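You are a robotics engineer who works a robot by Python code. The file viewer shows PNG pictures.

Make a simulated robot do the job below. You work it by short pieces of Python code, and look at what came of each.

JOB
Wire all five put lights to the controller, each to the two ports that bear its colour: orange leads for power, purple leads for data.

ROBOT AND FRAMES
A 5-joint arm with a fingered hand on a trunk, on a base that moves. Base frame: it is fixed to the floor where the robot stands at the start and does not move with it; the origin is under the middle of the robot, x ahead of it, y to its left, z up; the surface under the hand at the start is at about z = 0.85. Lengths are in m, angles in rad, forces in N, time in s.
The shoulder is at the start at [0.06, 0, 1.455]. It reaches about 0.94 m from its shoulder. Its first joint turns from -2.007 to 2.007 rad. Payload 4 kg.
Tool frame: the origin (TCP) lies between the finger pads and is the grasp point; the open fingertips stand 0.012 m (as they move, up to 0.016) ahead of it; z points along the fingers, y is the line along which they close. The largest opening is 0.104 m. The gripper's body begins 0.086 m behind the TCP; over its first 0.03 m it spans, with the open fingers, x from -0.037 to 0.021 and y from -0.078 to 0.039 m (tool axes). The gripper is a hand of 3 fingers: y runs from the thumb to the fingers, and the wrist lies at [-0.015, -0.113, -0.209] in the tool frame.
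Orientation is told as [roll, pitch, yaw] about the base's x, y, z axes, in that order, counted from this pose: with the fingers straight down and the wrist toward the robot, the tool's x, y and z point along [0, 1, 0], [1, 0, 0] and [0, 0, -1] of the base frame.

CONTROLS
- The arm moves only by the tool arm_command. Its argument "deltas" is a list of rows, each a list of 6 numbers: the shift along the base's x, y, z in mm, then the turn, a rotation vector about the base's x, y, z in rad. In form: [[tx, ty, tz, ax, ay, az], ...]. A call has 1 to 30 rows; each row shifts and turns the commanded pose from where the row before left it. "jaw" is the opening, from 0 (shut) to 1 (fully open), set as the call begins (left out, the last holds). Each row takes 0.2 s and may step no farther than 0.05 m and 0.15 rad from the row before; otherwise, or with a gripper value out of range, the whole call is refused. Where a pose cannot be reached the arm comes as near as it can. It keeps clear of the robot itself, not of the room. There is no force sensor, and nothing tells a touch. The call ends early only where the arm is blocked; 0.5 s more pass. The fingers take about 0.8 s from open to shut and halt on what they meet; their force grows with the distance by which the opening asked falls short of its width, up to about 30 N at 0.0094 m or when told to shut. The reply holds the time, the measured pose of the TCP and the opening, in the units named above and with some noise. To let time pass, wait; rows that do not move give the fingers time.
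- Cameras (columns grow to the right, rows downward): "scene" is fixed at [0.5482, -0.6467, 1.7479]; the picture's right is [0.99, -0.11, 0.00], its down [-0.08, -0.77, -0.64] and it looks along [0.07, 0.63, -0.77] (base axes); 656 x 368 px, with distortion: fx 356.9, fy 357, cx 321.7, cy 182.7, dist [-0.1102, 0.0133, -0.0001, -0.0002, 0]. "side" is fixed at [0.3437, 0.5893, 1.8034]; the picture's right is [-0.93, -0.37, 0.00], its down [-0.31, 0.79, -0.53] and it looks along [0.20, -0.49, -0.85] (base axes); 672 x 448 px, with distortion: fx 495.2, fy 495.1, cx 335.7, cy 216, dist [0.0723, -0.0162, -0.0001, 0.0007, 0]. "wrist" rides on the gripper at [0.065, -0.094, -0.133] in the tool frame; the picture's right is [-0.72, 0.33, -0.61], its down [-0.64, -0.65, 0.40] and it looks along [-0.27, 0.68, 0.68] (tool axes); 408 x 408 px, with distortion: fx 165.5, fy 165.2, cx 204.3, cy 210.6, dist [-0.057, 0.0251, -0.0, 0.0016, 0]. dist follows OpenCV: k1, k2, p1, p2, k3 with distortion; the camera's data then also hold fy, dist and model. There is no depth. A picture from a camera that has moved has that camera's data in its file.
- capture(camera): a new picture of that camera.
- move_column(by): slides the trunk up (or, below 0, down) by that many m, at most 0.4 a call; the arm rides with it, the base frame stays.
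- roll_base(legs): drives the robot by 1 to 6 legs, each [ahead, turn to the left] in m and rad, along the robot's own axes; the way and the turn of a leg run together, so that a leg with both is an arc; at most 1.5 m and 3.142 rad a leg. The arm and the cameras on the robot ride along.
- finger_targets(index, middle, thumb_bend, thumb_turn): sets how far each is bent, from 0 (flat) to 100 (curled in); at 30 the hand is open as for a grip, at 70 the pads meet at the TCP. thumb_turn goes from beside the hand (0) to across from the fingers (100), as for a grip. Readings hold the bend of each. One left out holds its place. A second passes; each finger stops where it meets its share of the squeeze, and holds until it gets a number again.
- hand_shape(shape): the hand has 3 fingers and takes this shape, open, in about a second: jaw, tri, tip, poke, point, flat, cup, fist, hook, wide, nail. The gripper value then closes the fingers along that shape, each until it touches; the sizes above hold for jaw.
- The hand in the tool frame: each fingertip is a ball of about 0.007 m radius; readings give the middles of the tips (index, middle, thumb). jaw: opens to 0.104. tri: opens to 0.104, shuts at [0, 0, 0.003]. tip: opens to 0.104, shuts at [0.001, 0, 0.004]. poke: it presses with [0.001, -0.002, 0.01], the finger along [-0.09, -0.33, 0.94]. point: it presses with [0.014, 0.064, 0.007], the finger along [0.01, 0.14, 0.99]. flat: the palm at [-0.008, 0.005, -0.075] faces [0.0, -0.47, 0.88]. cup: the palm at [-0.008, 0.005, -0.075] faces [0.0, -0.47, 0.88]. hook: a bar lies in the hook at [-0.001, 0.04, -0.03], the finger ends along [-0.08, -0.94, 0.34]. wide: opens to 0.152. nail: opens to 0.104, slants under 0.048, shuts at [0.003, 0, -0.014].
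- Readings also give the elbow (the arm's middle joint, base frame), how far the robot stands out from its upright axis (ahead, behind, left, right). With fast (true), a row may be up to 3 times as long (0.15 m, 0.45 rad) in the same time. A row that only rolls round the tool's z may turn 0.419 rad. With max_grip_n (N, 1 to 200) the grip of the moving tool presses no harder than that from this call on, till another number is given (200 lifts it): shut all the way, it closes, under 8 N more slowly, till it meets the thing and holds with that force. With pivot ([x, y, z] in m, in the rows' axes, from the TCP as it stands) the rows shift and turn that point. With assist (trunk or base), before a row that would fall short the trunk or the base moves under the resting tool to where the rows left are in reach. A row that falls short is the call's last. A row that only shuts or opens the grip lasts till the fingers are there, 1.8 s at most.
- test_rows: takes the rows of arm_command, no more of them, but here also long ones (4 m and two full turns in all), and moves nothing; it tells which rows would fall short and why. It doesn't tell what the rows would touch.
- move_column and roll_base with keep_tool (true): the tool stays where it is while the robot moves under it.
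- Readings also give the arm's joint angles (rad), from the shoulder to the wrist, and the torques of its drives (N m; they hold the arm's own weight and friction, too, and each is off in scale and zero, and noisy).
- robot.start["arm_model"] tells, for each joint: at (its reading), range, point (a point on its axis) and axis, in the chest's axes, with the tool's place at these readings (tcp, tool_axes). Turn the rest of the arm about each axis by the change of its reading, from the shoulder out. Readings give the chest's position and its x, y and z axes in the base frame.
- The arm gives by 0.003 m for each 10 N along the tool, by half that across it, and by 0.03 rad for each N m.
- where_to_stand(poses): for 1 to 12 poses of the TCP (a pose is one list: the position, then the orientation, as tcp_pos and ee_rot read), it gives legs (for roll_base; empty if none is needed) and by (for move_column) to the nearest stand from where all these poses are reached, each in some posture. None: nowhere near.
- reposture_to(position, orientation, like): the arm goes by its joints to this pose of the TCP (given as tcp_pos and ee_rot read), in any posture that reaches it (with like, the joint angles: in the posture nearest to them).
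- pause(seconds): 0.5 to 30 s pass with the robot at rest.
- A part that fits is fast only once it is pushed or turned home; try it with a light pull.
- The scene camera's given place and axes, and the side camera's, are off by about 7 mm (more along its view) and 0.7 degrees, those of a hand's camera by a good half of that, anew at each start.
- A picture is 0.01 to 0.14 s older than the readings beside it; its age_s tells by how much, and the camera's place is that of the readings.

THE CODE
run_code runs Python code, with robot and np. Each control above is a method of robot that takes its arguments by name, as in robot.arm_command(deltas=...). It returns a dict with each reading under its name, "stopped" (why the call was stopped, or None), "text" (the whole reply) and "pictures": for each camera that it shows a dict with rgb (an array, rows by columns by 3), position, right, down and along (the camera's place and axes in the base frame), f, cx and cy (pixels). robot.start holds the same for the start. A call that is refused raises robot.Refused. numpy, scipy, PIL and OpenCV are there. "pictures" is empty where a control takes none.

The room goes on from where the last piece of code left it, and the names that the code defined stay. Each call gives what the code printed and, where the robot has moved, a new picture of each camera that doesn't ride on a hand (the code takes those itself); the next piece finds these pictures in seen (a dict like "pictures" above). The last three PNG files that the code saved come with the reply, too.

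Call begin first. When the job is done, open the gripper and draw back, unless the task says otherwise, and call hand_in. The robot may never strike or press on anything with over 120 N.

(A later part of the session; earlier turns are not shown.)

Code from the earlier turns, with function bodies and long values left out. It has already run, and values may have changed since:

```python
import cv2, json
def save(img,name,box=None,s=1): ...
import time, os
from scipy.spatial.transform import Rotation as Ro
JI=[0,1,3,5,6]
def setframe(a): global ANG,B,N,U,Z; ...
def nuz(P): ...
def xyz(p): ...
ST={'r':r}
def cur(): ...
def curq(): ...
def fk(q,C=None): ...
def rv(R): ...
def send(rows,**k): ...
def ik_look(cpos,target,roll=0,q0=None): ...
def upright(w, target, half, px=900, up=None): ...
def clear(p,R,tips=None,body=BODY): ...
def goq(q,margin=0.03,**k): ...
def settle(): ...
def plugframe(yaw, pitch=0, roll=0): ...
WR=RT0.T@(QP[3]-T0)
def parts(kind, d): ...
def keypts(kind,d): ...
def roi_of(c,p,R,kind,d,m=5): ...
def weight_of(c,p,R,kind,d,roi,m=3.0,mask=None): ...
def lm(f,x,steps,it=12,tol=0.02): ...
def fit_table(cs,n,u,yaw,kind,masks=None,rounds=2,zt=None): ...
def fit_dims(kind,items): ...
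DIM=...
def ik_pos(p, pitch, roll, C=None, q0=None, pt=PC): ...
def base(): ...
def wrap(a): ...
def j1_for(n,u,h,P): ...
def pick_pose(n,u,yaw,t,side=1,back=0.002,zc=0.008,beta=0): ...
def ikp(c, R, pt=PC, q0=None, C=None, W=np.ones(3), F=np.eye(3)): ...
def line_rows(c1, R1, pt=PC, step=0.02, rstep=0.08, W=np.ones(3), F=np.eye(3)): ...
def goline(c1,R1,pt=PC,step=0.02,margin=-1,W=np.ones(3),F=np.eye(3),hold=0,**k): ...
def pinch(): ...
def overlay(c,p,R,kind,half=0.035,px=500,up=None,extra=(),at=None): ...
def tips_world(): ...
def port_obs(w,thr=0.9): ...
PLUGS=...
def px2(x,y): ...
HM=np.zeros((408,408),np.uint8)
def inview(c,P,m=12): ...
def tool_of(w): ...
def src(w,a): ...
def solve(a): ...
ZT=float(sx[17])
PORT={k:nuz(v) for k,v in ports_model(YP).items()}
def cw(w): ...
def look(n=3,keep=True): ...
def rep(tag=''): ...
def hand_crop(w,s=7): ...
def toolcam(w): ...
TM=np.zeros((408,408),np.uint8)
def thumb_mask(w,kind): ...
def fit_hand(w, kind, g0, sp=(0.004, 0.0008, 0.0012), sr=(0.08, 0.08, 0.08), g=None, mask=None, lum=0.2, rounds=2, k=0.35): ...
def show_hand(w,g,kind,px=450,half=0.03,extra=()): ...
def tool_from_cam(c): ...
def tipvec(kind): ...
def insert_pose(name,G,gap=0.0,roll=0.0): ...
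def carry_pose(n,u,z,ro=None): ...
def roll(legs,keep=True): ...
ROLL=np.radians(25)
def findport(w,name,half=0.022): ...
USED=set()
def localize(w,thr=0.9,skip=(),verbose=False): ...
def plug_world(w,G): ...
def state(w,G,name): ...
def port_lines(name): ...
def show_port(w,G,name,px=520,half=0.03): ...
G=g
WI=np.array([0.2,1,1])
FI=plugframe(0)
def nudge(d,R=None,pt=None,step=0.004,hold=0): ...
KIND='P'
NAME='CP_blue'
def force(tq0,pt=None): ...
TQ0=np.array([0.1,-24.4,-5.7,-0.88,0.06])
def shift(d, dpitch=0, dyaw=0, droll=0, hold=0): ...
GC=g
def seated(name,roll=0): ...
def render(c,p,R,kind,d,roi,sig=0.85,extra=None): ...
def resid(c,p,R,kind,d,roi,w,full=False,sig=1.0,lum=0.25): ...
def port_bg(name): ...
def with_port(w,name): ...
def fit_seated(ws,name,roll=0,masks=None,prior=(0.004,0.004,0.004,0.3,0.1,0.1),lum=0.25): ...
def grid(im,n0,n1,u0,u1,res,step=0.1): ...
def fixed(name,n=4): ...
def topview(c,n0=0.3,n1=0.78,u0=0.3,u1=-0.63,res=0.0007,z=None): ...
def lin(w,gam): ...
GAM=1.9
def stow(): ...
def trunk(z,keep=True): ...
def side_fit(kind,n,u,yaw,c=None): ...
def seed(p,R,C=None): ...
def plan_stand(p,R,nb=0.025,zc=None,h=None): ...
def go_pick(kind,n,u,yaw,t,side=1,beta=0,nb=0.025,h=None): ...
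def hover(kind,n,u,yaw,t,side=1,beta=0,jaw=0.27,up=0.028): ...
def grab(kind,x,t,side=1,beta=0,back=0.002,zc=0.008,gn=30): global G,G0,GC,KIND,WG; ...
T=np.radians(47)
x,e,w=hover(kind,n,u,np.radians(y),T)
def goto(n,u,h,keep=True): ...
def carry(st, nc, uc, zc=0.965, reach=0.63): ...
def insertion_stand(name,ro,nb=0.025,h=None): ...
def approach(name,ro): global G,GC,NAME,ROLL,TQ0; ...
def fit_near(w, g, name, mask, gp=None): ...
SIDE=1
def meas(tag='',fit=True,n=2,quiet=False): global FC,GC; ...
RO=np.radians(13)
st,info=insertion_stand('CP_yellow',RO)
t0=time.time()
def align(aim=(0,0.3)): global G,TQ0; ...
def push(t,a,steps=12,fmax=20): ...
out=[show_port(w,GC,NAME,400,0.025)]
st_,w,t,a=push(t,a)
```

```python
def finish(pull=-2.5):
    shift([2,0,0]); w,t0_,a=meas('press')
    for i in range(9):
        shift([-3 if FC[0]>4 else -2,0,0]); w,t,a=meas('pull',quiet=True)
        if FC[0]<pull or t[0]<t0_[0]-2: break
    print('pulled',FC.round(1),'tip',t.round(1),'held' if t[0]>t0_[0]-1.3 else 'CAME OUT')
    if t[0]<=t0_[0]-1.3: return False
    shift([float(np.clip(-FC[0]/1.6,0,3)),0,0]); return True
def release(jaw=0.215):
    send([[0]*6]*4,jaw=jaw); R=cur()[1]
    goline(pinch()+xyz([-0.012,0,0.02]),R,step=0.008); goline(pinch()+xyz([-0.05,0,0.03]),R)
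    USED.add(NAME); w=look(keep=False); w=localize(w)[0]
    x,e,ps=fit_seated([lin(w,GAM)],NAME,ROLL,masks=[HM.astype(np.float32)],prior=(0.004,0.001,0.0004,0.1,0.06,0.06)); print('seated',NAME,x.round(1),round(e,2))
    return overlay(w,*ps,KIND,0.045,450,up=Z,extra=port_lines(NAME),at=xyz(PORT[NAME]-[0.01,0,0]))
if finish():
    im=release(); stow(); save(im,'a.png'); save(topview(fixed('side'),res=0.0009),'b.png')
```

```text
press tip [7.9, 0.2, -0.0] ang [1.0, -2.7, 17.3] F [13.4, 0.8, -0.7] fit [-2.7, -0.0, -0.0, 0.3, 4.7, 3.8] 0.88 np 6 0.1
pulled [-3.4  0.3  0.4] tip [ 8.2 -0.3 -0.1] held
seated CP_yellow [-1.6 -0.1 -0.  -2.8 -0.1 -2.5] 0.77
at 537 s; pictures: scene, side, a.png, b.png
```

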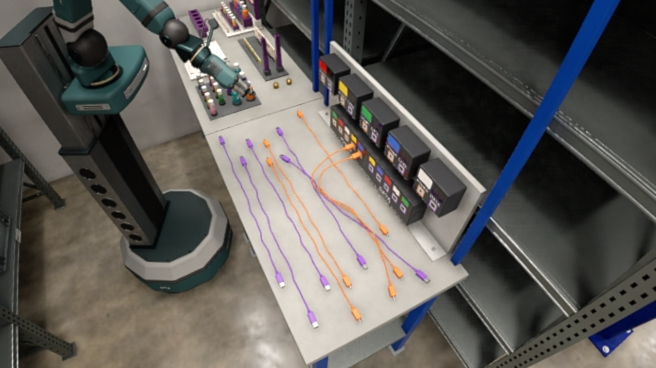

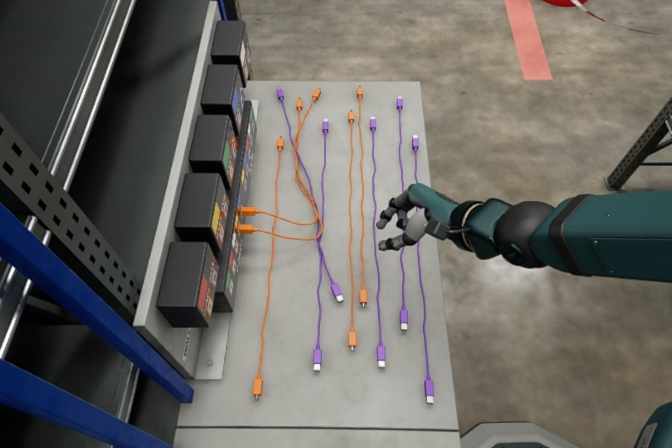

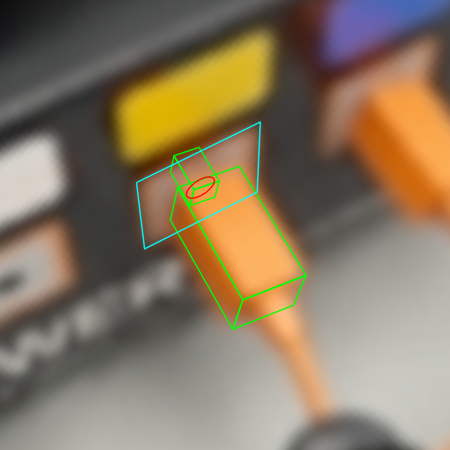

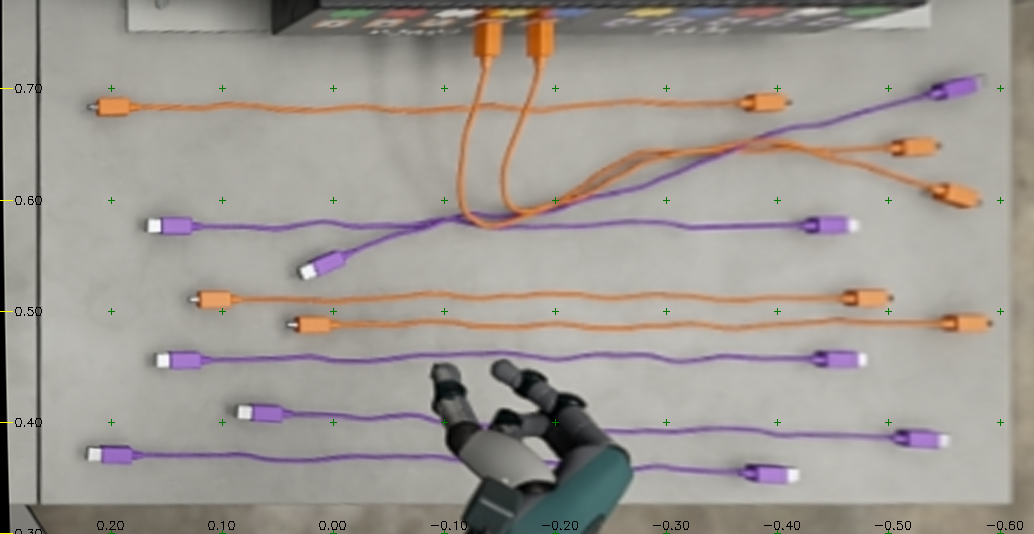

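```python
kind,n,u,y=PLUGS['XL']; T=np.radians(12)
go_pick(kind,n,u,np.radians(y),T)
ims=[]
for c_,tg in (([0.47,-0.10,1.02],[0.62,-0.12,0.85]),([0.50,-0.13,1.04],[0.62,-0.14,0.85])):
    q=ik_look(xyz(c_),xyz(tg),0.4)
    if goq(q,margin=0.02): w=look(5); ims.append(upright(w,xyz([0.575,-0.075,0.853]),0.075,700))
save(np.hstack(ims),'a.png')
```

```text
stand [ 0.025 -0.468  0.45 ] {'psi': np.float64(41.3), 'd': np.float64(0.519), 'reach': np.float64(0.546)}
base [ 0.023 -0.465  0.473]
too close (np.float64(0.0028), 'table', 8)
too close (np.float64(0.0145), 'table', 8)
Traceback (most recent call last):
  File "code50", line 8, in <module>
    save(np.hstack(ims),'a.png')
         ~~~~~~~~~^^^^^
ValueError: need at least one array to concatenate
at 551 s; pictures: scene, side
```

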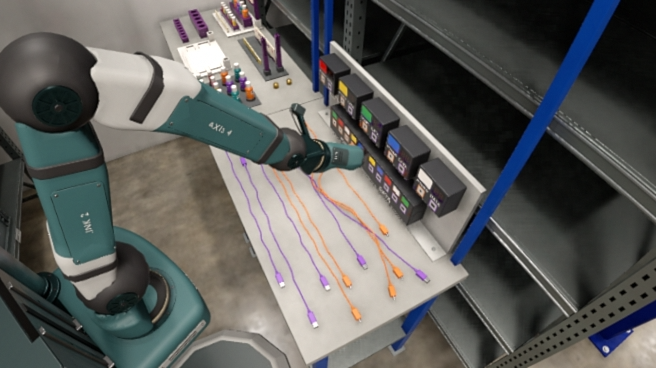

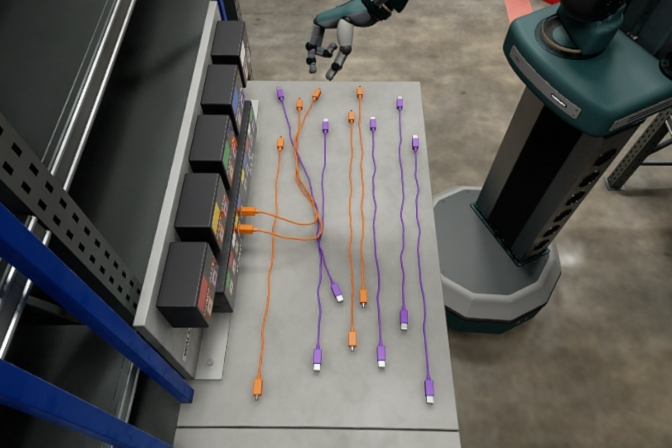

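```python
ims=[]
for c_,pi_,ro in (([0.56,-0.14,0.93],0.9,0.6),([0.55,-0.15,0.895],0.8,0.8)):
    q,e=ik_pos(xyz(c_),pi_,ro)
    if goq(q,margin=0.02): w=look(5); ims.append(upright(w,xyz([0.575,-0.075,0.853]),0.06,600))
save(np.hstack(ims),'a.png')
```

```text
at 555 s; pictures: scene, side, a.png
```

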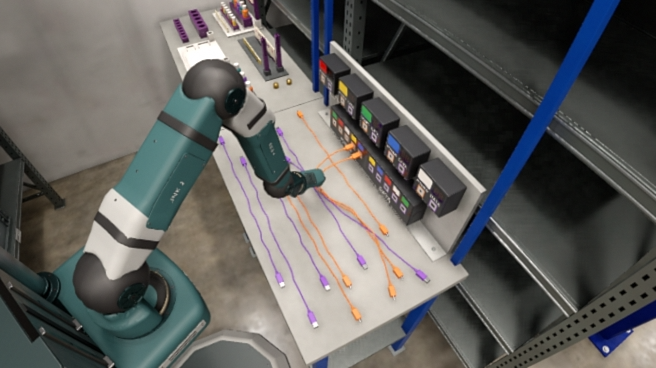

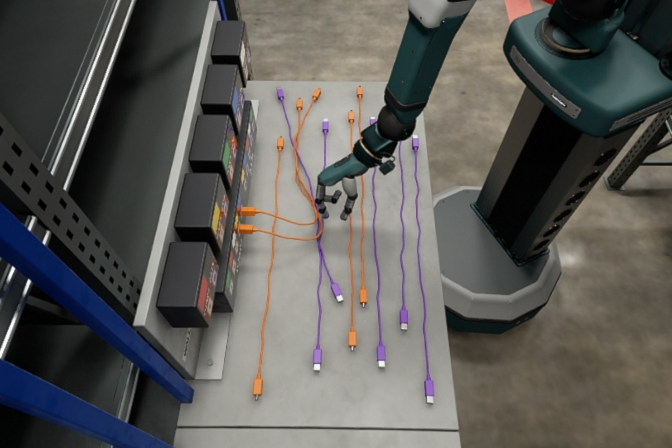

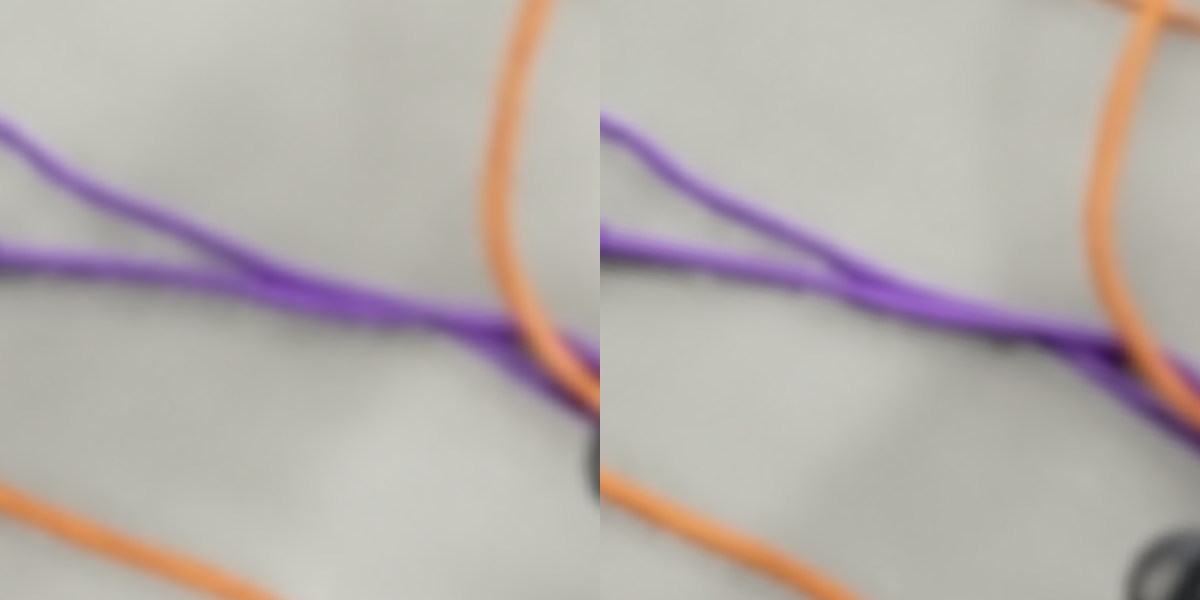

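```python
goline(pinch()+[0,0,0.05],cur()[1])
x,e,w=hover(kind,n,u,np.radians(y),T,jaw=0.24)
im0=overlay(w,xyz([x[0],x[1],ZT+0.006]),plugframe(x[2]),kind,0.05,400)
out=grab(kind,x,T,gn=15,back=0.0); save(np.hstack([im0]+out),'a.png')
def place_q(n,u,yaw,zc=0.012):
    R=plugframe(yaw)@G[1].T; q,e,er=ikp(xyz([n,u,ZT+zc]),R,G[0],W=np.array([1,1,6.]),F=np.eye(3)); p,Rq=fk(q); Fq=B@Rq@G[1]
    print('place: yaw %.0f pitch %.0f roll %.0f'%(np.degrees(np.arctan2(Fq[1,0],Fq[0,0])),np.degrees(np.arcsin(Fq[2,0])),np.degrees(np.arctan2(Fq[2,1],Fq[2,2]))),e,clear(p,Rq)); return q,Rq
q,Rq=place_q(0.622,0.0,np.radians(74))
```

```text
hover fit [0.5449 0.0051] 114.7 0.34
down [ 1.8 -0.4  0.2] dtq [-0.1  0.3 -0.5 -0.  -0. ] rot err [0.  0.6 0.2]
closed pinch [0.5466 0.0047 0.8592] w 0.012 tips [0.0008, 0.01, 0.0042] [-0.0005, -0.014, 0.0027] tq [ -0.18 -22.21  -5.08  -0.81   0.15]
closed fit [-1.3  0.7] 1.6 0.34
G0 vs pinch [ 1.9  1.5 -3. ]
lifted pinch [0.5456 0.0049 0.8906] w 0.0119 tips [0.0016, 0.0107, 0.0038] [0.0011, -0.0126, 0.0022] tq [ -0.3  -21.87  -5.09  -0.88   0.15]
lift fit [ 0.7 -0.   0.2  0.1 -3.9 -5. ] 0.44
place: yaw 72 pitch 13 roll 20 3.0232071292562004e-05 (np.float64(0.0025), 'table', 8)
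at 567 s; pictures: scene, side, a.png
```

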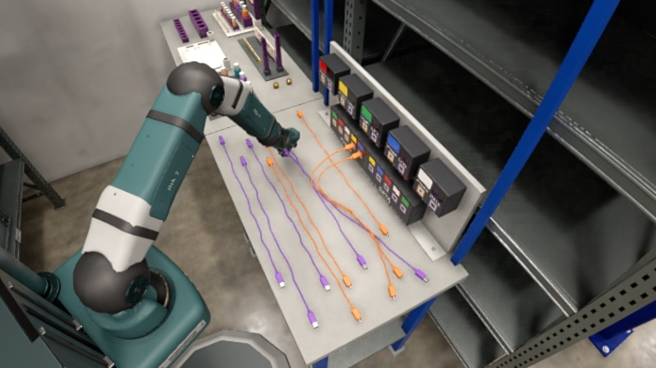

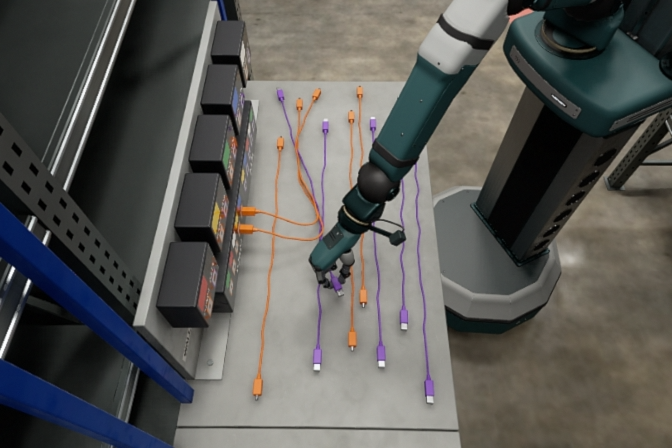

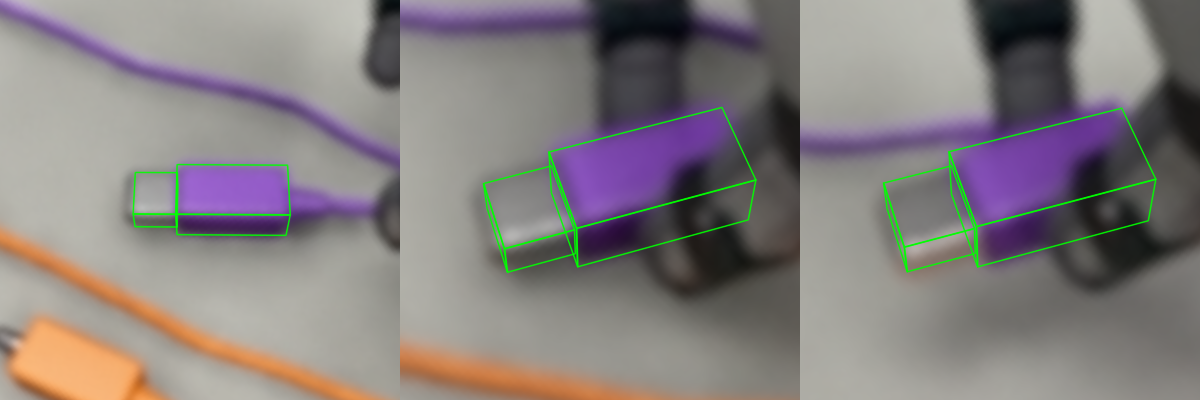

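```python
def put_down(n,u,yaw,zc=0.012):
    q,Rq=place_q(n,u,yaw,zc); c=xyz([n,u,ZT+zc])
    goline(c+[0,0,0.025],Rq,G[0],margin=0.003); goline(c,Rq,G[0],step=0.008); settle()
    send([[0]*6]*4,jaw=0.26); goline(pinch()+[0,0,0.03],cur()[1],step=0.01)
put_down(0.622,0.0,np.radians(74))
goline(pinch()+xyz([-0.02,-0.04,0.02]),cur()[1]); w=look()
save(np.hstack([topview(w,0.5,0.72,0.12,-0.16,0.0005),topview(fixed('side'),0.5,0.72,0.12,-0.16,0.0005)]),'a.png')
```

```text
place: yaw 72 pitch 13 roll 20 3.0232071292562004e-05 (np.float64(0.0025), 'table', 8)
at 576 s; pictures: scene, side, a.png
```

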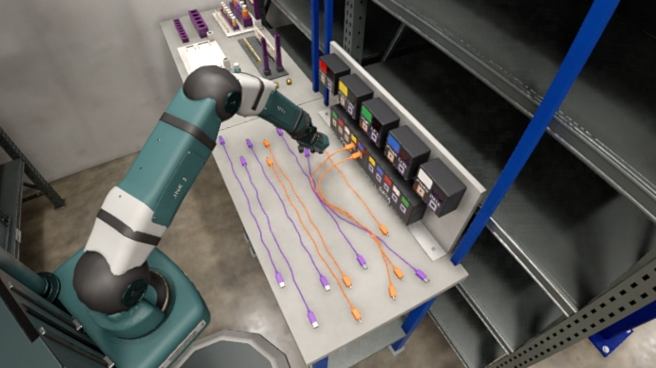

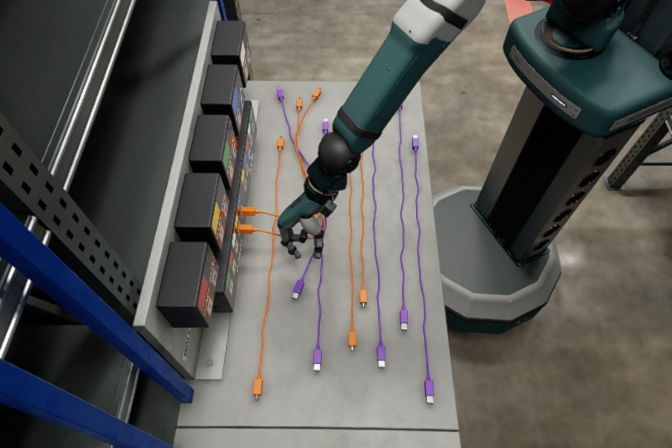

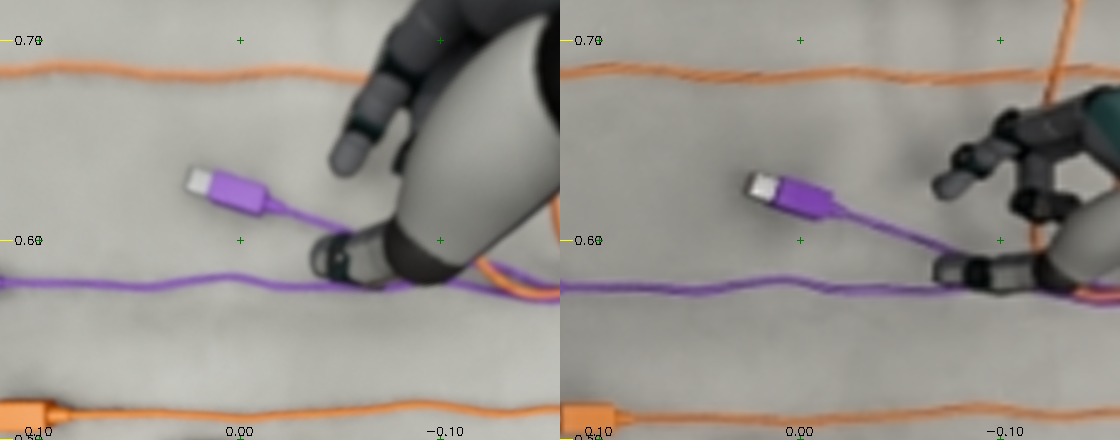

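```python
x,e=fit_table([lin(w,GAM)],0.623,0.0,np.radians(73),'D'); print(x,e); PLUGS['XL']=('D',x[0],x[1],np.degrees(x[2]))
def stow():
    c=nuz(pinch())
    if c[2]<0.99 or c[0]>0.66: goline(xyz([min(c[0],0.62),c[1],max(c[2],1.0)]),cur()[1])
    q=curq(); qs=np.array([np.clip(q[0],-0.6,0.6),0.05,2.42,0.05,np.clip(q[4],-1,1)]); return goq(qs,margin=0.03)
kind,n,u,y=PLUGS['p5L']; T=np.radians(56)
go_pick(kind,n,u,np.radians(y),T)
x,e,w=hover(kind,n,u,np.radians(y),T,jaw=0.23)
im0=overlay(w,xyz([x[0],x[1],ZT+0.006]),plugframe(x[2]),kind,0.05,400)
assert e<0.6
out=grab(kind,x,T,zc=0.0075); out.append(upright(fixed('side'),pinch(),0.07,400)); save(np.hstack([im0]+out),'a.png')
st,info=insertion_stand('CD_white',0)
```

```text
[0.6223 0.0006 1.2644] 0.30193443230885547
stand [ 0.025 -0.478  0.45 ] {'psi': np.float64(46.8), 'd': np.float64(0.557), 'reach': np.float64(0.618)}
base [ 0.023 -0.464  0.472]
hover fit [0.5785 0.1413] 89.1 0.25
down [ 0.9 -0.5  0.3] dtq [-0.4  2.   0.9  0.4 -0.2] rot err [-0.1 -0.3 -0.9]
closed pinch [0.5793 0.1388 0.8579] w 0.008 tips [0.0008, 0.011, 0.0034] [0.0015, -0.0135, 0.0032] tq [  0.45 -22.29  -3.73  -0.69  -0.01]
closed fit [1.4 0.5] 0.9 0.37
G0 vs pinch [ 3.1 -0.1 -1.8]
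lifted pinch [0.5799 0.1398 0.8877] w 0.0083 tips [0.0008, 0.011, 0.0034] [0.0015, -0.0135, 0.0032] tq [ -0.33 -23.95  -5.43  -1.11   0.08]
lift fit [ 0.  -0.2  0.  -0.5  0.7  0.1] 0.44
insert stand [ 0.025  0.245 -0.45 ] {'psi': np.float64(-43.9), 'd': np.float64(0.634), 'reach': np.float64(0.665)} (np.float64(0.0193), 'ctrl', 10)
at 588 s; pictures: scene, side, a.png
```

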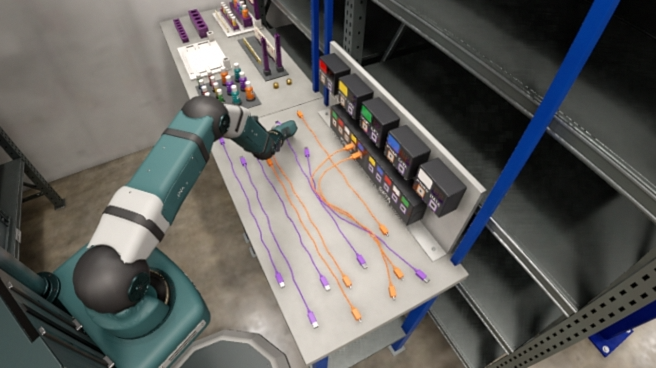

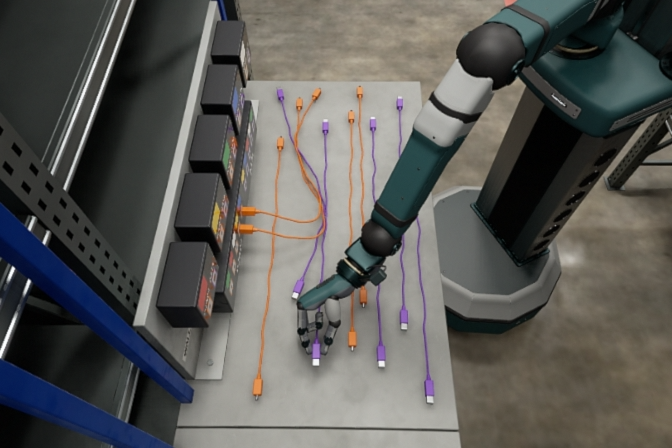

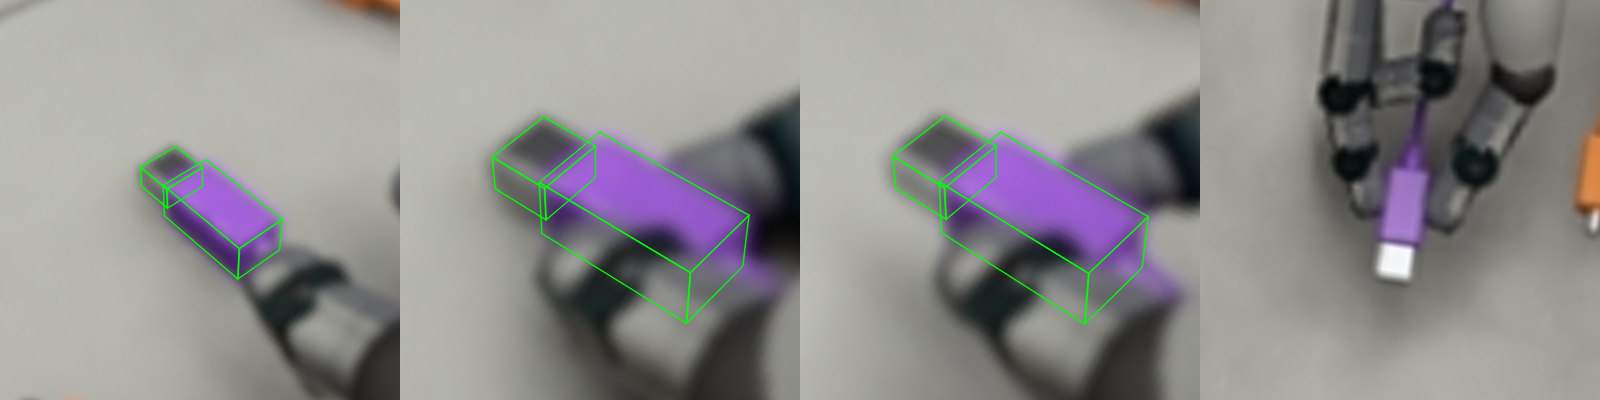

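```python
goline(xyz([0.47,0.10,0.90]),cur()[1]); goline(xyz([0.45,0.02,0.95]),cur()[1])
carry(st,0.46,-0.14)
sd=fixed('side',2)
approach('CD_white',0); w,t,a=meas()
save(np.hstack([show_port(w,GC,NAME,500,0.04),cv2.resize(w['rgb'],(500,500))]),'a.png')
```

```text
carry -0.14 -0.14 -0.14
base [ 0.023  0.249 -0.433] t 658.7
 tip [-22.2, -2.4, -0.5] ang [-3.8, 3.1, -0.0] F [1.4, -0.6, -0.5] fit [0.5, -0.1, 0.1, 0.8, -3.1, -2.9] 0.52 np 6 0.16
at 666 s; pictures: scene, side, a.png
```

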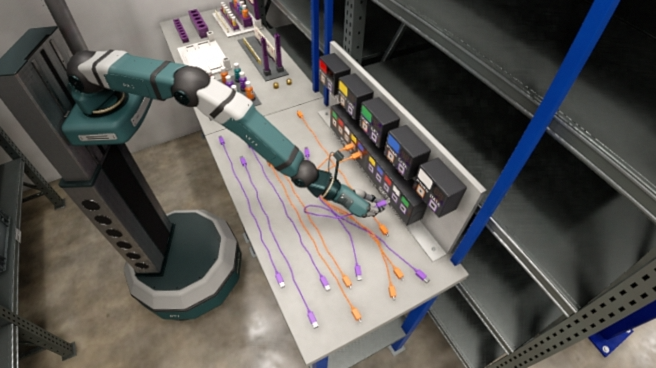

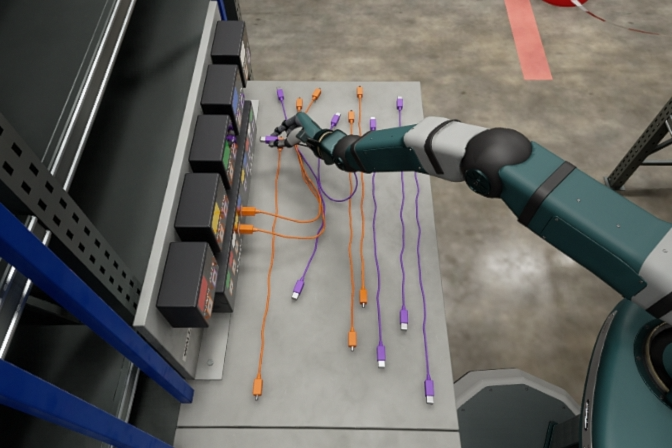

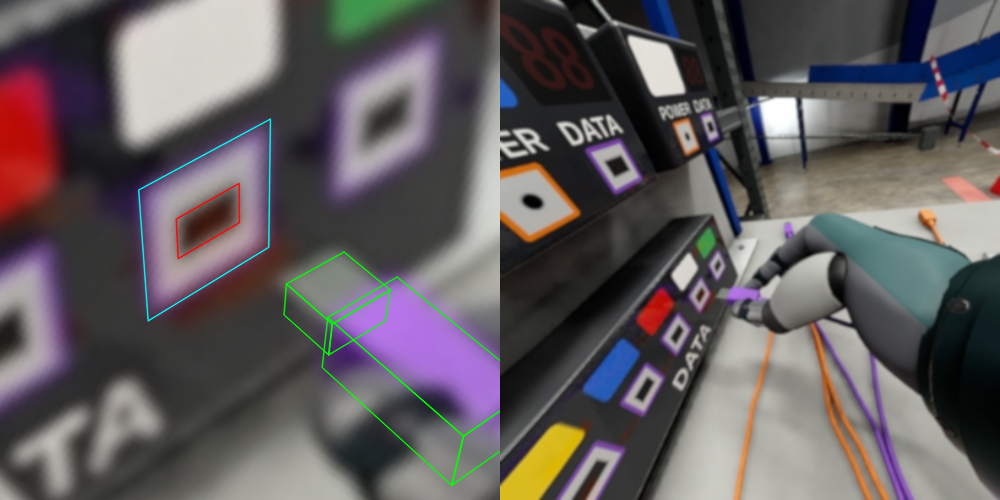

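```python
WI=np.array([1,1,0.8])
w,t,a=align(aim=(0,0.2)); out=[show_port(w,GC,NAME,500,0.025),upright(w,xyz(PORT[NAME]-[0.01,0,0]),0.025,500),upright(fixed('side',3),pinch(),0.05,500)]
save(np.hstack(out),'a.png')
```

```text
8mm tip [-9.3, -1.0, 1.1] ang [-3.1, -1.8, 0.1] F [-2.6, 1.7, 1.5] fit [-0.0, -0.0, -0.1, 0.3, 1.2, -1.4] 0.43 np 6 0.09
4mm tip [-5.0, 1.1, -0.5] ang [-1.9, -2.4, -0.3] F [-0.5, 0.3, 0.9] fit [-0.4, 0.1, -0.1, -0.3, 1.8, -0.4] 0.40 np 6 0.07
adj tip [-4.1, 0.6, 0.3] ang [-2.0, -2.4, -0.6] F [-3.6, 2.5, 2.3] fit [-0.5, 0.2, -0.1, -0.5, 1.8, -0.5] 0.45 np 6 0.09
adj tip [-2.9, -0.2, 0.3] ang [-2.3, -2.1, -0.5] F [-3.1, 2.4, 2.2] fit [-0.3, 0.1, -0.1, -0.4, 1.6, -0.8] 0.42 np 6 0.1
at 672 s; pictures: scene, side, a.png
```

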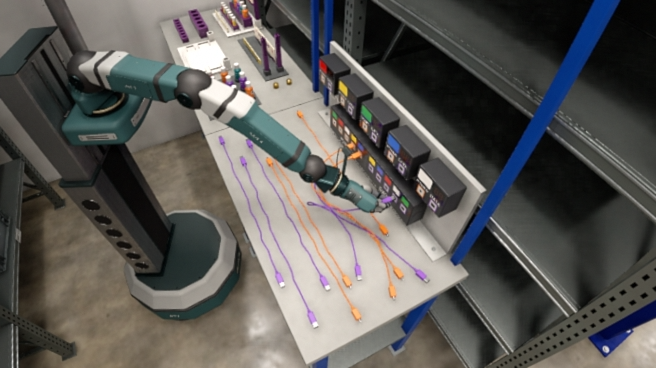

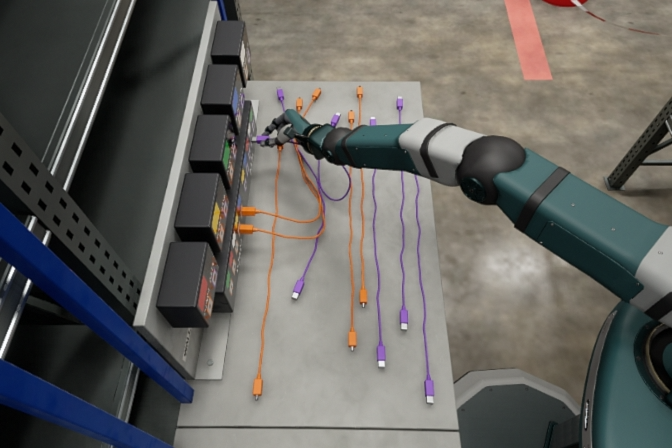

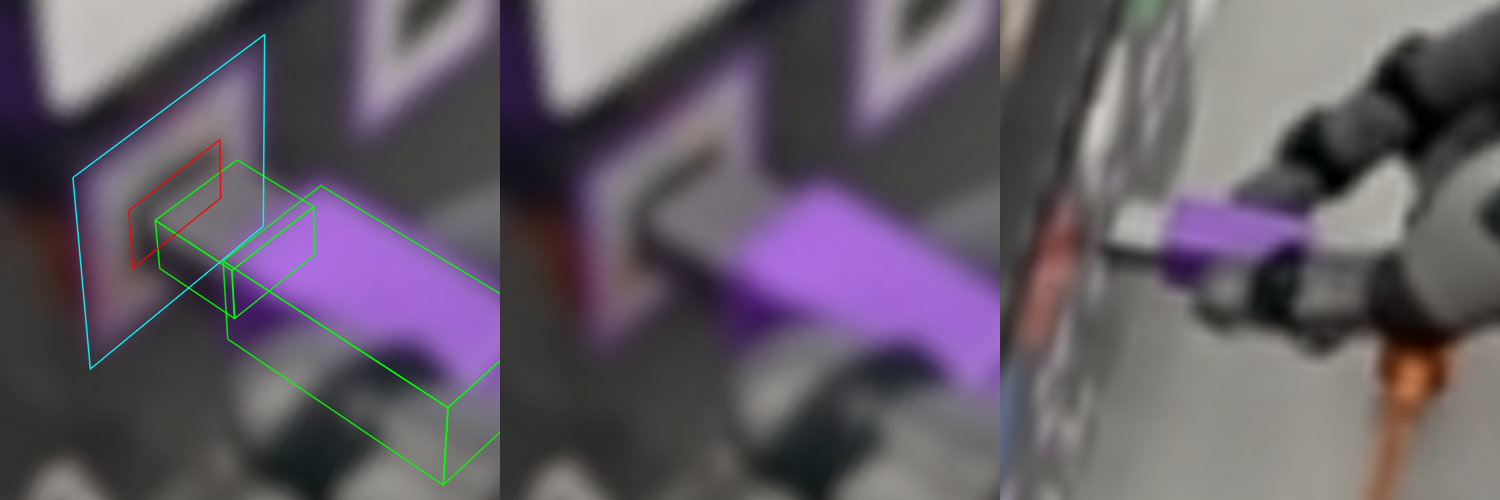

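```python
shift([0.5,-t[1],0.2-t[2]],dpitch=1.5); w,t,a=meas('lev')
if max(abs(t[1]),abs(t[2]-0.2))>0.5: shift([0,-0.8*t[1],0.8*(0.2-t[2])]); w,t,a=meas('adj')
st_,w,t,a=push(t,a); print(st_)
save(np.hstack([show_port(w,GC,NAME,450,0.025),upright(w,xyz(PORT[NAME]-[0.01,0,0]),0.025,450)]),'a.png')
```

```text
lev tip [-3.3, -0.3, 0.5] ang [-2.7, -0.7, -0.5] F [2.0, -1.0, -0.8] fit [0.0, 0.0, 0.0, 0.0, -0.0, 0.0] 0.44 np 6 0.09
push tip [-1.5, -0.7, -0.4] ang [-3.4, -2.2, -0.4] F [5.3, -4.3, -2.9] fit [0.0, -0.0, -0.1, 0.1, 1.5, -0.7] 0.43 np 6 0.09
push tip [-0.2, -1.0, -0.3] ang [-3.0, -2.4, -0.4] F [4.4, -3.4, -2.3] fit [0.0, -0.1, -0.0, 0.1, 1.7, -0.3] 0.42 np 6 0.12
push tip [1.0, -1.2, -0.6] ang [-2.9, -1.6, -0.7] F [3.2, 0.4, 0.2] fit [-0.3, -0.1, 0.1, -0.2, 0.9, -0.2] 0.44 np 6 0.13
push tip [3.5, -1.4, -0.3] ang [-2.7, -2.1, -0.5] F [3.8, -0.5, -0.0] fit [-0.4, -0.1, -0.0, -0.0, 1.5, -0.2] 0.42 np 6 0.11
push tip [4.1, -1.5, -0.6] ang [-2.5, -2.3, -0.5] F [1.5, 3.6, 2.8] fit [-0.7, -0.0, -0.1, -0.1, 1.7, 0.0] 0.43 np 6 0.12
push tip [4.8, -1.6, -0.7] ang [-1.9, -1.5, -0.6] F [10.9, -1.8, -1.6] fit [-1.0, -0.0, -0.0, -0.3, 0.8, 0.6] 0.42 np 6 0.1
push tip [5.6, -1.5, -0.6] ang [-1.3, -1.7, -0.4] F [11.6, -1.2, -0.7] fit [-1.3, 0.1, -0.1, -0.2, 1.0, 1.1] 0.44 np 6 0.11
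push tip [8.7, -1.6, -0.8] ang [-1.3, -1.9, -0.3] F [10.8, -2.2, -1.0] fit [-0.9, -0.0, -0.0, 0.0, 1.2, 1.1] 0.42 np 6 0.11
in
at 681 s; pictures: scene, side, a.png
```

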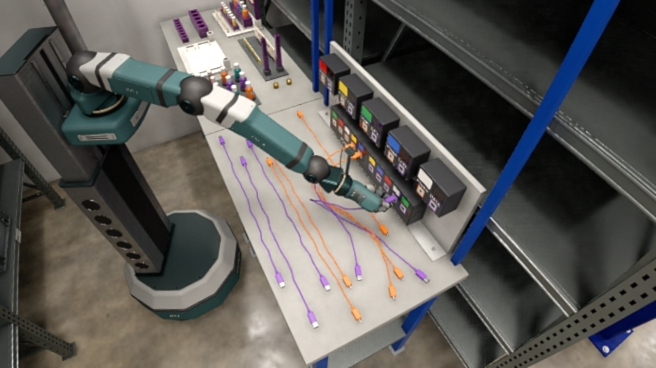

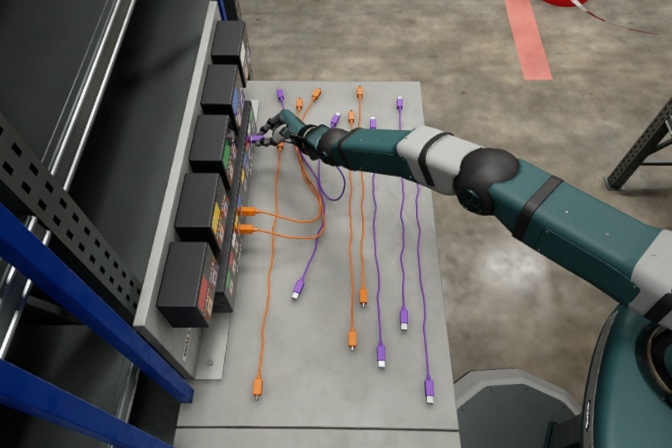

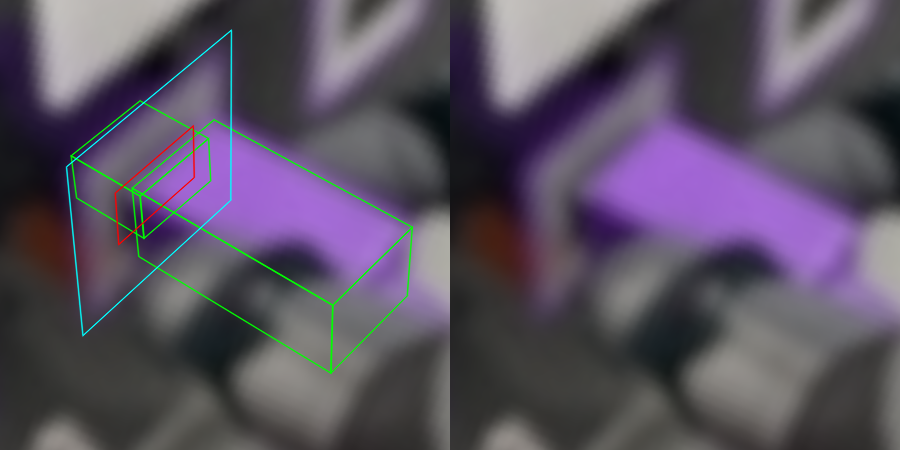

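```python
def finish(pull=-2.5):
    last=-9
    for i in range(4):
        shift([1.5,0,0]); w,t0_,a=meas('press')
        if t0_[0]<last+0.35 or FC[0]>19: break
        last=t0_[0]
    for i in range(12):
        shift([-3 if FC[0]>4 else -2,0,0]); w,t,a=meas('pull',quiet=True)
        if ST['r']['joint torques'][0]*SIDE>TQ0[0]*SIDE+1.3 and FC[0]<pull or t[0]<t0_[0]-2 or FC[0]<-6: break
    print('pulled',FC.round(1),'tip',t.round(1),'held' if t[0]>t0_[0]-1.3 else 'CAME OUT')
    if t[0]<=t0_[0]-1.3: return False
    shift([float(np.clip(-FC[0]/1.8,0,3)),0,0]); return True
if finish():
    im=release(); stow(); save(im,'a.png'); save(topview(fixed('side'),res=0.0009),'b.png')
```

```text
press tip [9.7, -1.9, -0.9] ang [-1.4, -2.3, -0.0] F [12.5, -4.5, -1.8] fit [-1.3, -0.1, -0.1, 0.2, 1.6, 0.9] 0.51 np 6 0.1
press tip [9.8, -2.0, -1.1] ang [-1.9, -3.0, -0.1] F [15.1, -3.5, -1.6] fit [-1.5, -0.0, -0.1, 0.2, 2.4, 0.4] 0.43 np 6 0.1
pulled [-5.  -7.9 -5.3] tip [10.1 -1.9 -1.1] held
seated CD_white [-1.6 -0.5  0.   1.   0.7 -1.2] 0.44
at 698 s; pictures: scene, side, a.png, b.png
```

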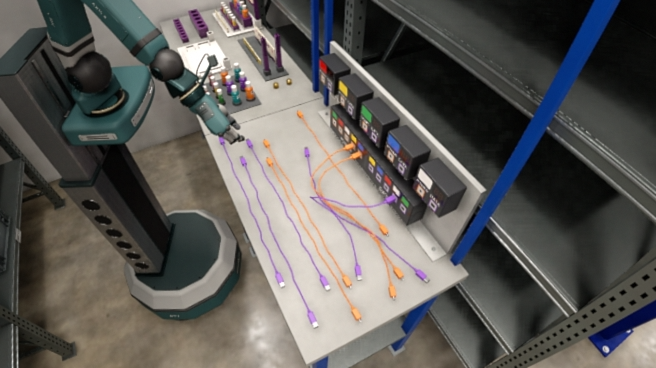

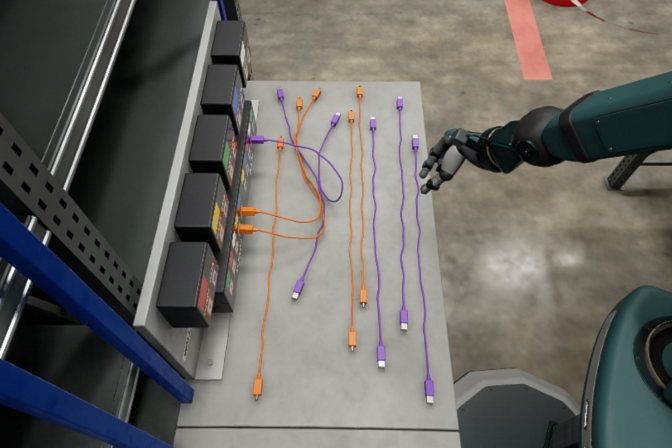

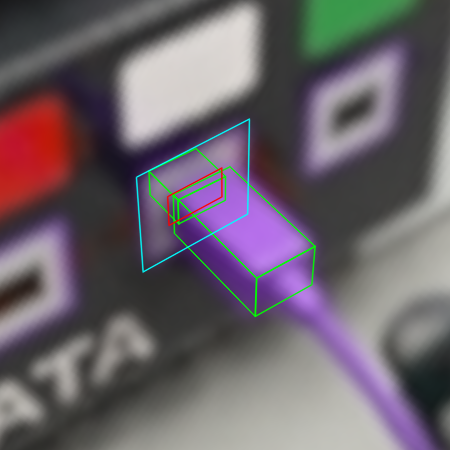

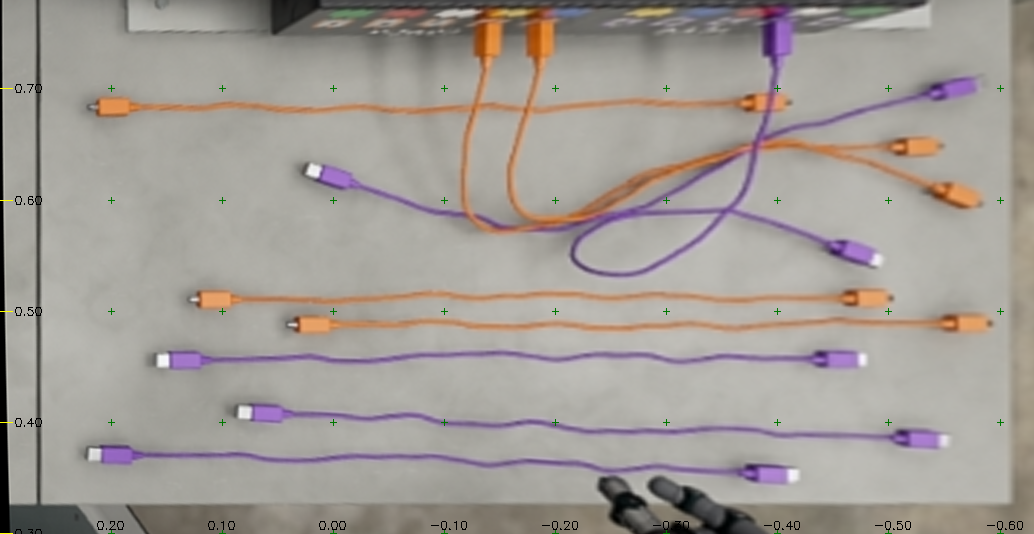

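```python
def pick(key,T,side=1,jaw=0.22,zc=None,h=None,nb=0.025):
    global SIDE,WI
    SIDE=side; kind,n,u,y=PLUGS[key]; y=np.radians(y); WI=np.array([1,1,0.8]) if kind=='D' else np.array([0.2,1,1])
    go_pick(kind,n,u,y,T,side,h=h,nb=nb)
    x,e,w=hover(kind,n,u,y,T,side,jaw=jaw); im0=overlay(w,xyz([x[0],x[1],ZT+0.006]),plugframe(x[2]),kind,0.04,400)
    save(im0,'a.png')
    assert e<0.6 and np.hypot(x[0]-n,x[1]-u)<0.007 and abs(x[2]-y)<0.1
    x[:2]-=nuz(plugframe(x[2])[:,1])[:2]*(-0.0008*side)
    out=grab(kind,x,T,side,zc=zc or (0.0075 if kind=='D' else 0.008)); save(np.hstack([im0]+out),'a.png')
x,e=side_fit('D',0.6223,0.0006,1.26); print(x,e); PLUGS['XL']=('D',x[0],x[1],np.degrees(x[2]))
pick('XL',np.radians(56))
st,info=insertion_stand('CD_blue',0); assert info['reach']<0.682
goline(xyz([0.55,0.0,0.895]),cur()[1]); goline(xyz([0.47,-0.03,0.90]),cur()[1]); goline(xyz([0.45,-0.06,0.95]),cur()[1])
carry(st,0.46,-0.12)
approach('CD_blue',0); w,t,a=meas()
save(show_port(w,GC,NAME,400,0.04),'b.png')
```

```text
[0.6205 0.0017 1.2719] 0.3734186461410408
stand [ 0.025 -0.394  0.45 ] {'psi': np.float64(30.6), 'd': np.float64(0.439), 'reach': np.float64(0.514)}
base [ 0.018 -0.395  0.455]
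hover fit [0.6224 0.0005] 72.6 0.24
down [-0.5  0.5  0.5] dtq [ 0.   0.5  0.3  0.2 -0. ] rot err [-0.2 -0.1 -0.2]
closed pinch [ 0.6206 -0.0006  0.8587] w 0.0113 tips [0.0007, 0.011, 0.0041] [0.0016, -0.0127, 0.0032] tq [ -0.84 -21.55  -3.5   -1.1    0.07]
closed fit [0.5 1. ] 0.1 0.37
G0 vs pinch [ 3.6 -0.6 -2.5]
lifted pinch [ 0.6217 -0.0029  0.89  ] w 0.0113 tips [0.0007, 0.011, 0.0041] [0.0016, -0.0127, 0.0032] tq [ -0.75 -20.73  -3.22  -1.12   0.1 ]
lift fit [-0.1 -0.1  0.1 -0.4 -0.4 -1. ] 0.61
insert stand [ 0.025  0.286 -0.45 ] {'psi': np.float64(-41.6), 'd': np.float64(0.606), 'reach': np.float64(0.638)} (np.float64(0.0196), 'ctrl', 8)
carry -0.12 -0.12 -0.12
base [ 0.026  0.286 -0.474] t 793.2
 tip [-23.7, -0.8, -0.6] ang [-2.4, 0.6, -0.2] F [-0.3, 0.2, -0.1] fit [0.7, -0.1, 0.0, 0.2, -0.7, -1.7] 0.58 np 6 0.06
at 800 s; pictures: scene, side, a.png, b.png
```

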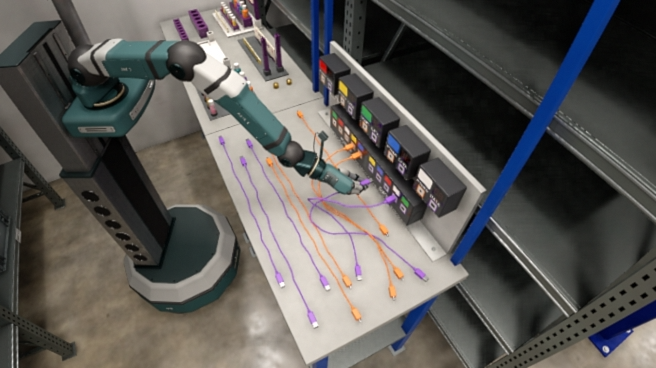

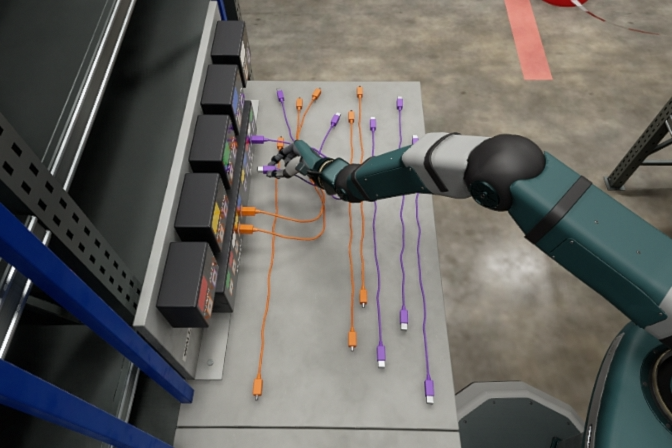

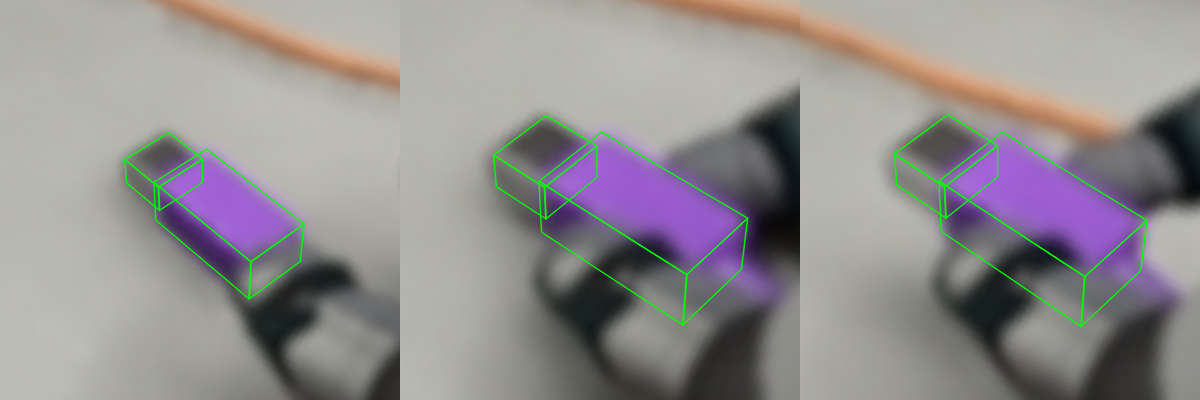

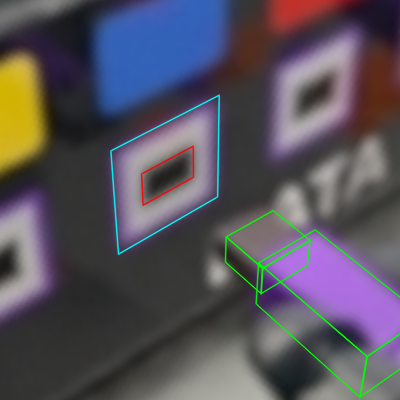

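```python
def insert(aim=None,top=True):
    aim=aim or ((-0.3*SIDE,-0.1) if KIND=='D' else (0,0.3))
    w,t,a=align(aim)
    st_,w,t,a=push(t,a); print(st_)
    im=show_port(w,GC,NAME,450,0.025)
    if st_=='in' and finish():
        im2=release(); stow(); save(np.hstack([im,im2]),'a.png')
        if top: save(topview(fixed('side'),res=0.0009),'b.png')
        return True
    save(np.hstack([im,upright(w,xyz(PORT[NAME]-[0.01,0,0]),0.025,450),upright(fixed('side',2),pinch(),0.07,450)]),'a.png'); return False
print(insert())
```

```text
8mm tip [-8.4, 0.5, -0.7] ang [-1.8, -0.9, -0.2] F [-1.4, 2.0, 1.1] fit [0.0, -0.1, -0.0, -0.0, 0.5, -0.5] 0.45 np 5 0.05
4mm tip [-4.8, -0.4, 0.1] ang [-1.4, -0.8, -0.2] F [-1.5, 1.9, 1.1] fit [-0.1, -0.0, -0.0, -0.0, 0.4, -0.2] 0.44 np 5 0.05
push tip [-2.5, -0.7, 0.2] ang [-1.3, -0.9, -0.2] F [-0.4, 0.2, 0.3] fit [-0.0, -0.0, 0.0, 0.0, 0.1, 0.0] 0.43 np 6 0.05
push tip [-0.7, -1.1, 0.2] ang [-1.5, -0.6, 0.0] F [2.5, -1.3, -1.3] fit [-0.1, -0.1, 0.0, 0.2, -0.0, -0.3] 0.38 np 6 0.08
push tip [-0.2, -0.8, -0.3] ang [-0.5, -3.8, -0.5] F [5.4, -2.1, -2.1] fit [-1.2, 0.1, -0.1, -0.4, 3.1, 0.7] 0.35 np 5 0.07
push tip [1.0, -1.2, -0.7] ang [-1.0, -2.4, -0.5] F [4.8, -0.3, -1.3] fit [-1.5, 0.0, -0.1, -0.4, 1.7, 0.2] 0.37 np 5 0.07
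push tip [3.2, -1.3, -0.6] ang [-0.8, -2.2, -0.4] F [6.7, -1.8, -2.5] fit [-1.7, 0.1, -0.1, -0.3, 1.6, 0.2] 0.34 np 6 0.06
push tip [3.6, -1.4, -0.9] ang [-0.5, -1.8, -0.3] F [2.2, 2.0, 0.8] fit [-1.7, -0.1, 0.0, -0.3, 1.1, 0.6] 0.33 np 6 0.05
push tip [4.7, -1.4, -1.0] ang [-0.2, -2.0, -0.1] F [8.0, 0.3, -0.7] fit [-2.0, -0.1, -0.0, -0.0, 1.4, 0.8] 0.36 np 6 0.07
push tip [5.3, -1.5, -1.1] ang [-0.1, -1.5, -0.3] F [11.6, 0.3, -1.9] fit [-2.3, -0.1, -0.0, -0.2, 1.1, 0.9] 0.34 np 6 0.09
push tip [6.1, -1.3, -0.8] ang [0.3, -1.7, -0.0] F [13.1, 1.0, -1.3] fit [-2.7, -0.1, -0.1, -0.1, 1.2, 1.3] 0.32 np 6 0.06
push tip [7.5, -1.5, -0.9] ang [-0.0, -1.8, -0.1] F [14.3, 0.7, -2.4] fit [-2.7, -0.1, -0.0, -0.1, 1.2, 0.8] 0.26 np 5 0.06
push tip [9.8, -1.6, -1.2] ang [-0.2, -2.0, -0.0] F [14.6, 0.3, -2.8] fit [-2.8, -0.1, -0.1, -0.1, 1.5, 0.5] 0.37 np 6 0.07
in
press tip [9.7, -1.3, -0.9] ang [-0.2, -2.1, 0.2] F [16.6, -0.9, -3.7] fit [-3.4, 0.1, -0.2, 0.0, 1.6, 0.5] 0.37 np 6 0.07
press tip [9.7, -1.5, -1.1] ang [-0.4, -2.7, 0.2] F [21.3, -3.1, -4.5] fit [-3.6, 0.1, -0.3, 0.1, 2.1, 0.4] 0.31 np 6 0.07
pulled [-6.7 -2.1 -4. ] tip [ 9.8 -1.4 -1.1] held
seated CD_blue [-1.7 -0.1 -0.  -0.9 -1.2  2.6] 0.44
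True
at 831 s; pictures: scene, side, a.png, b.png
```

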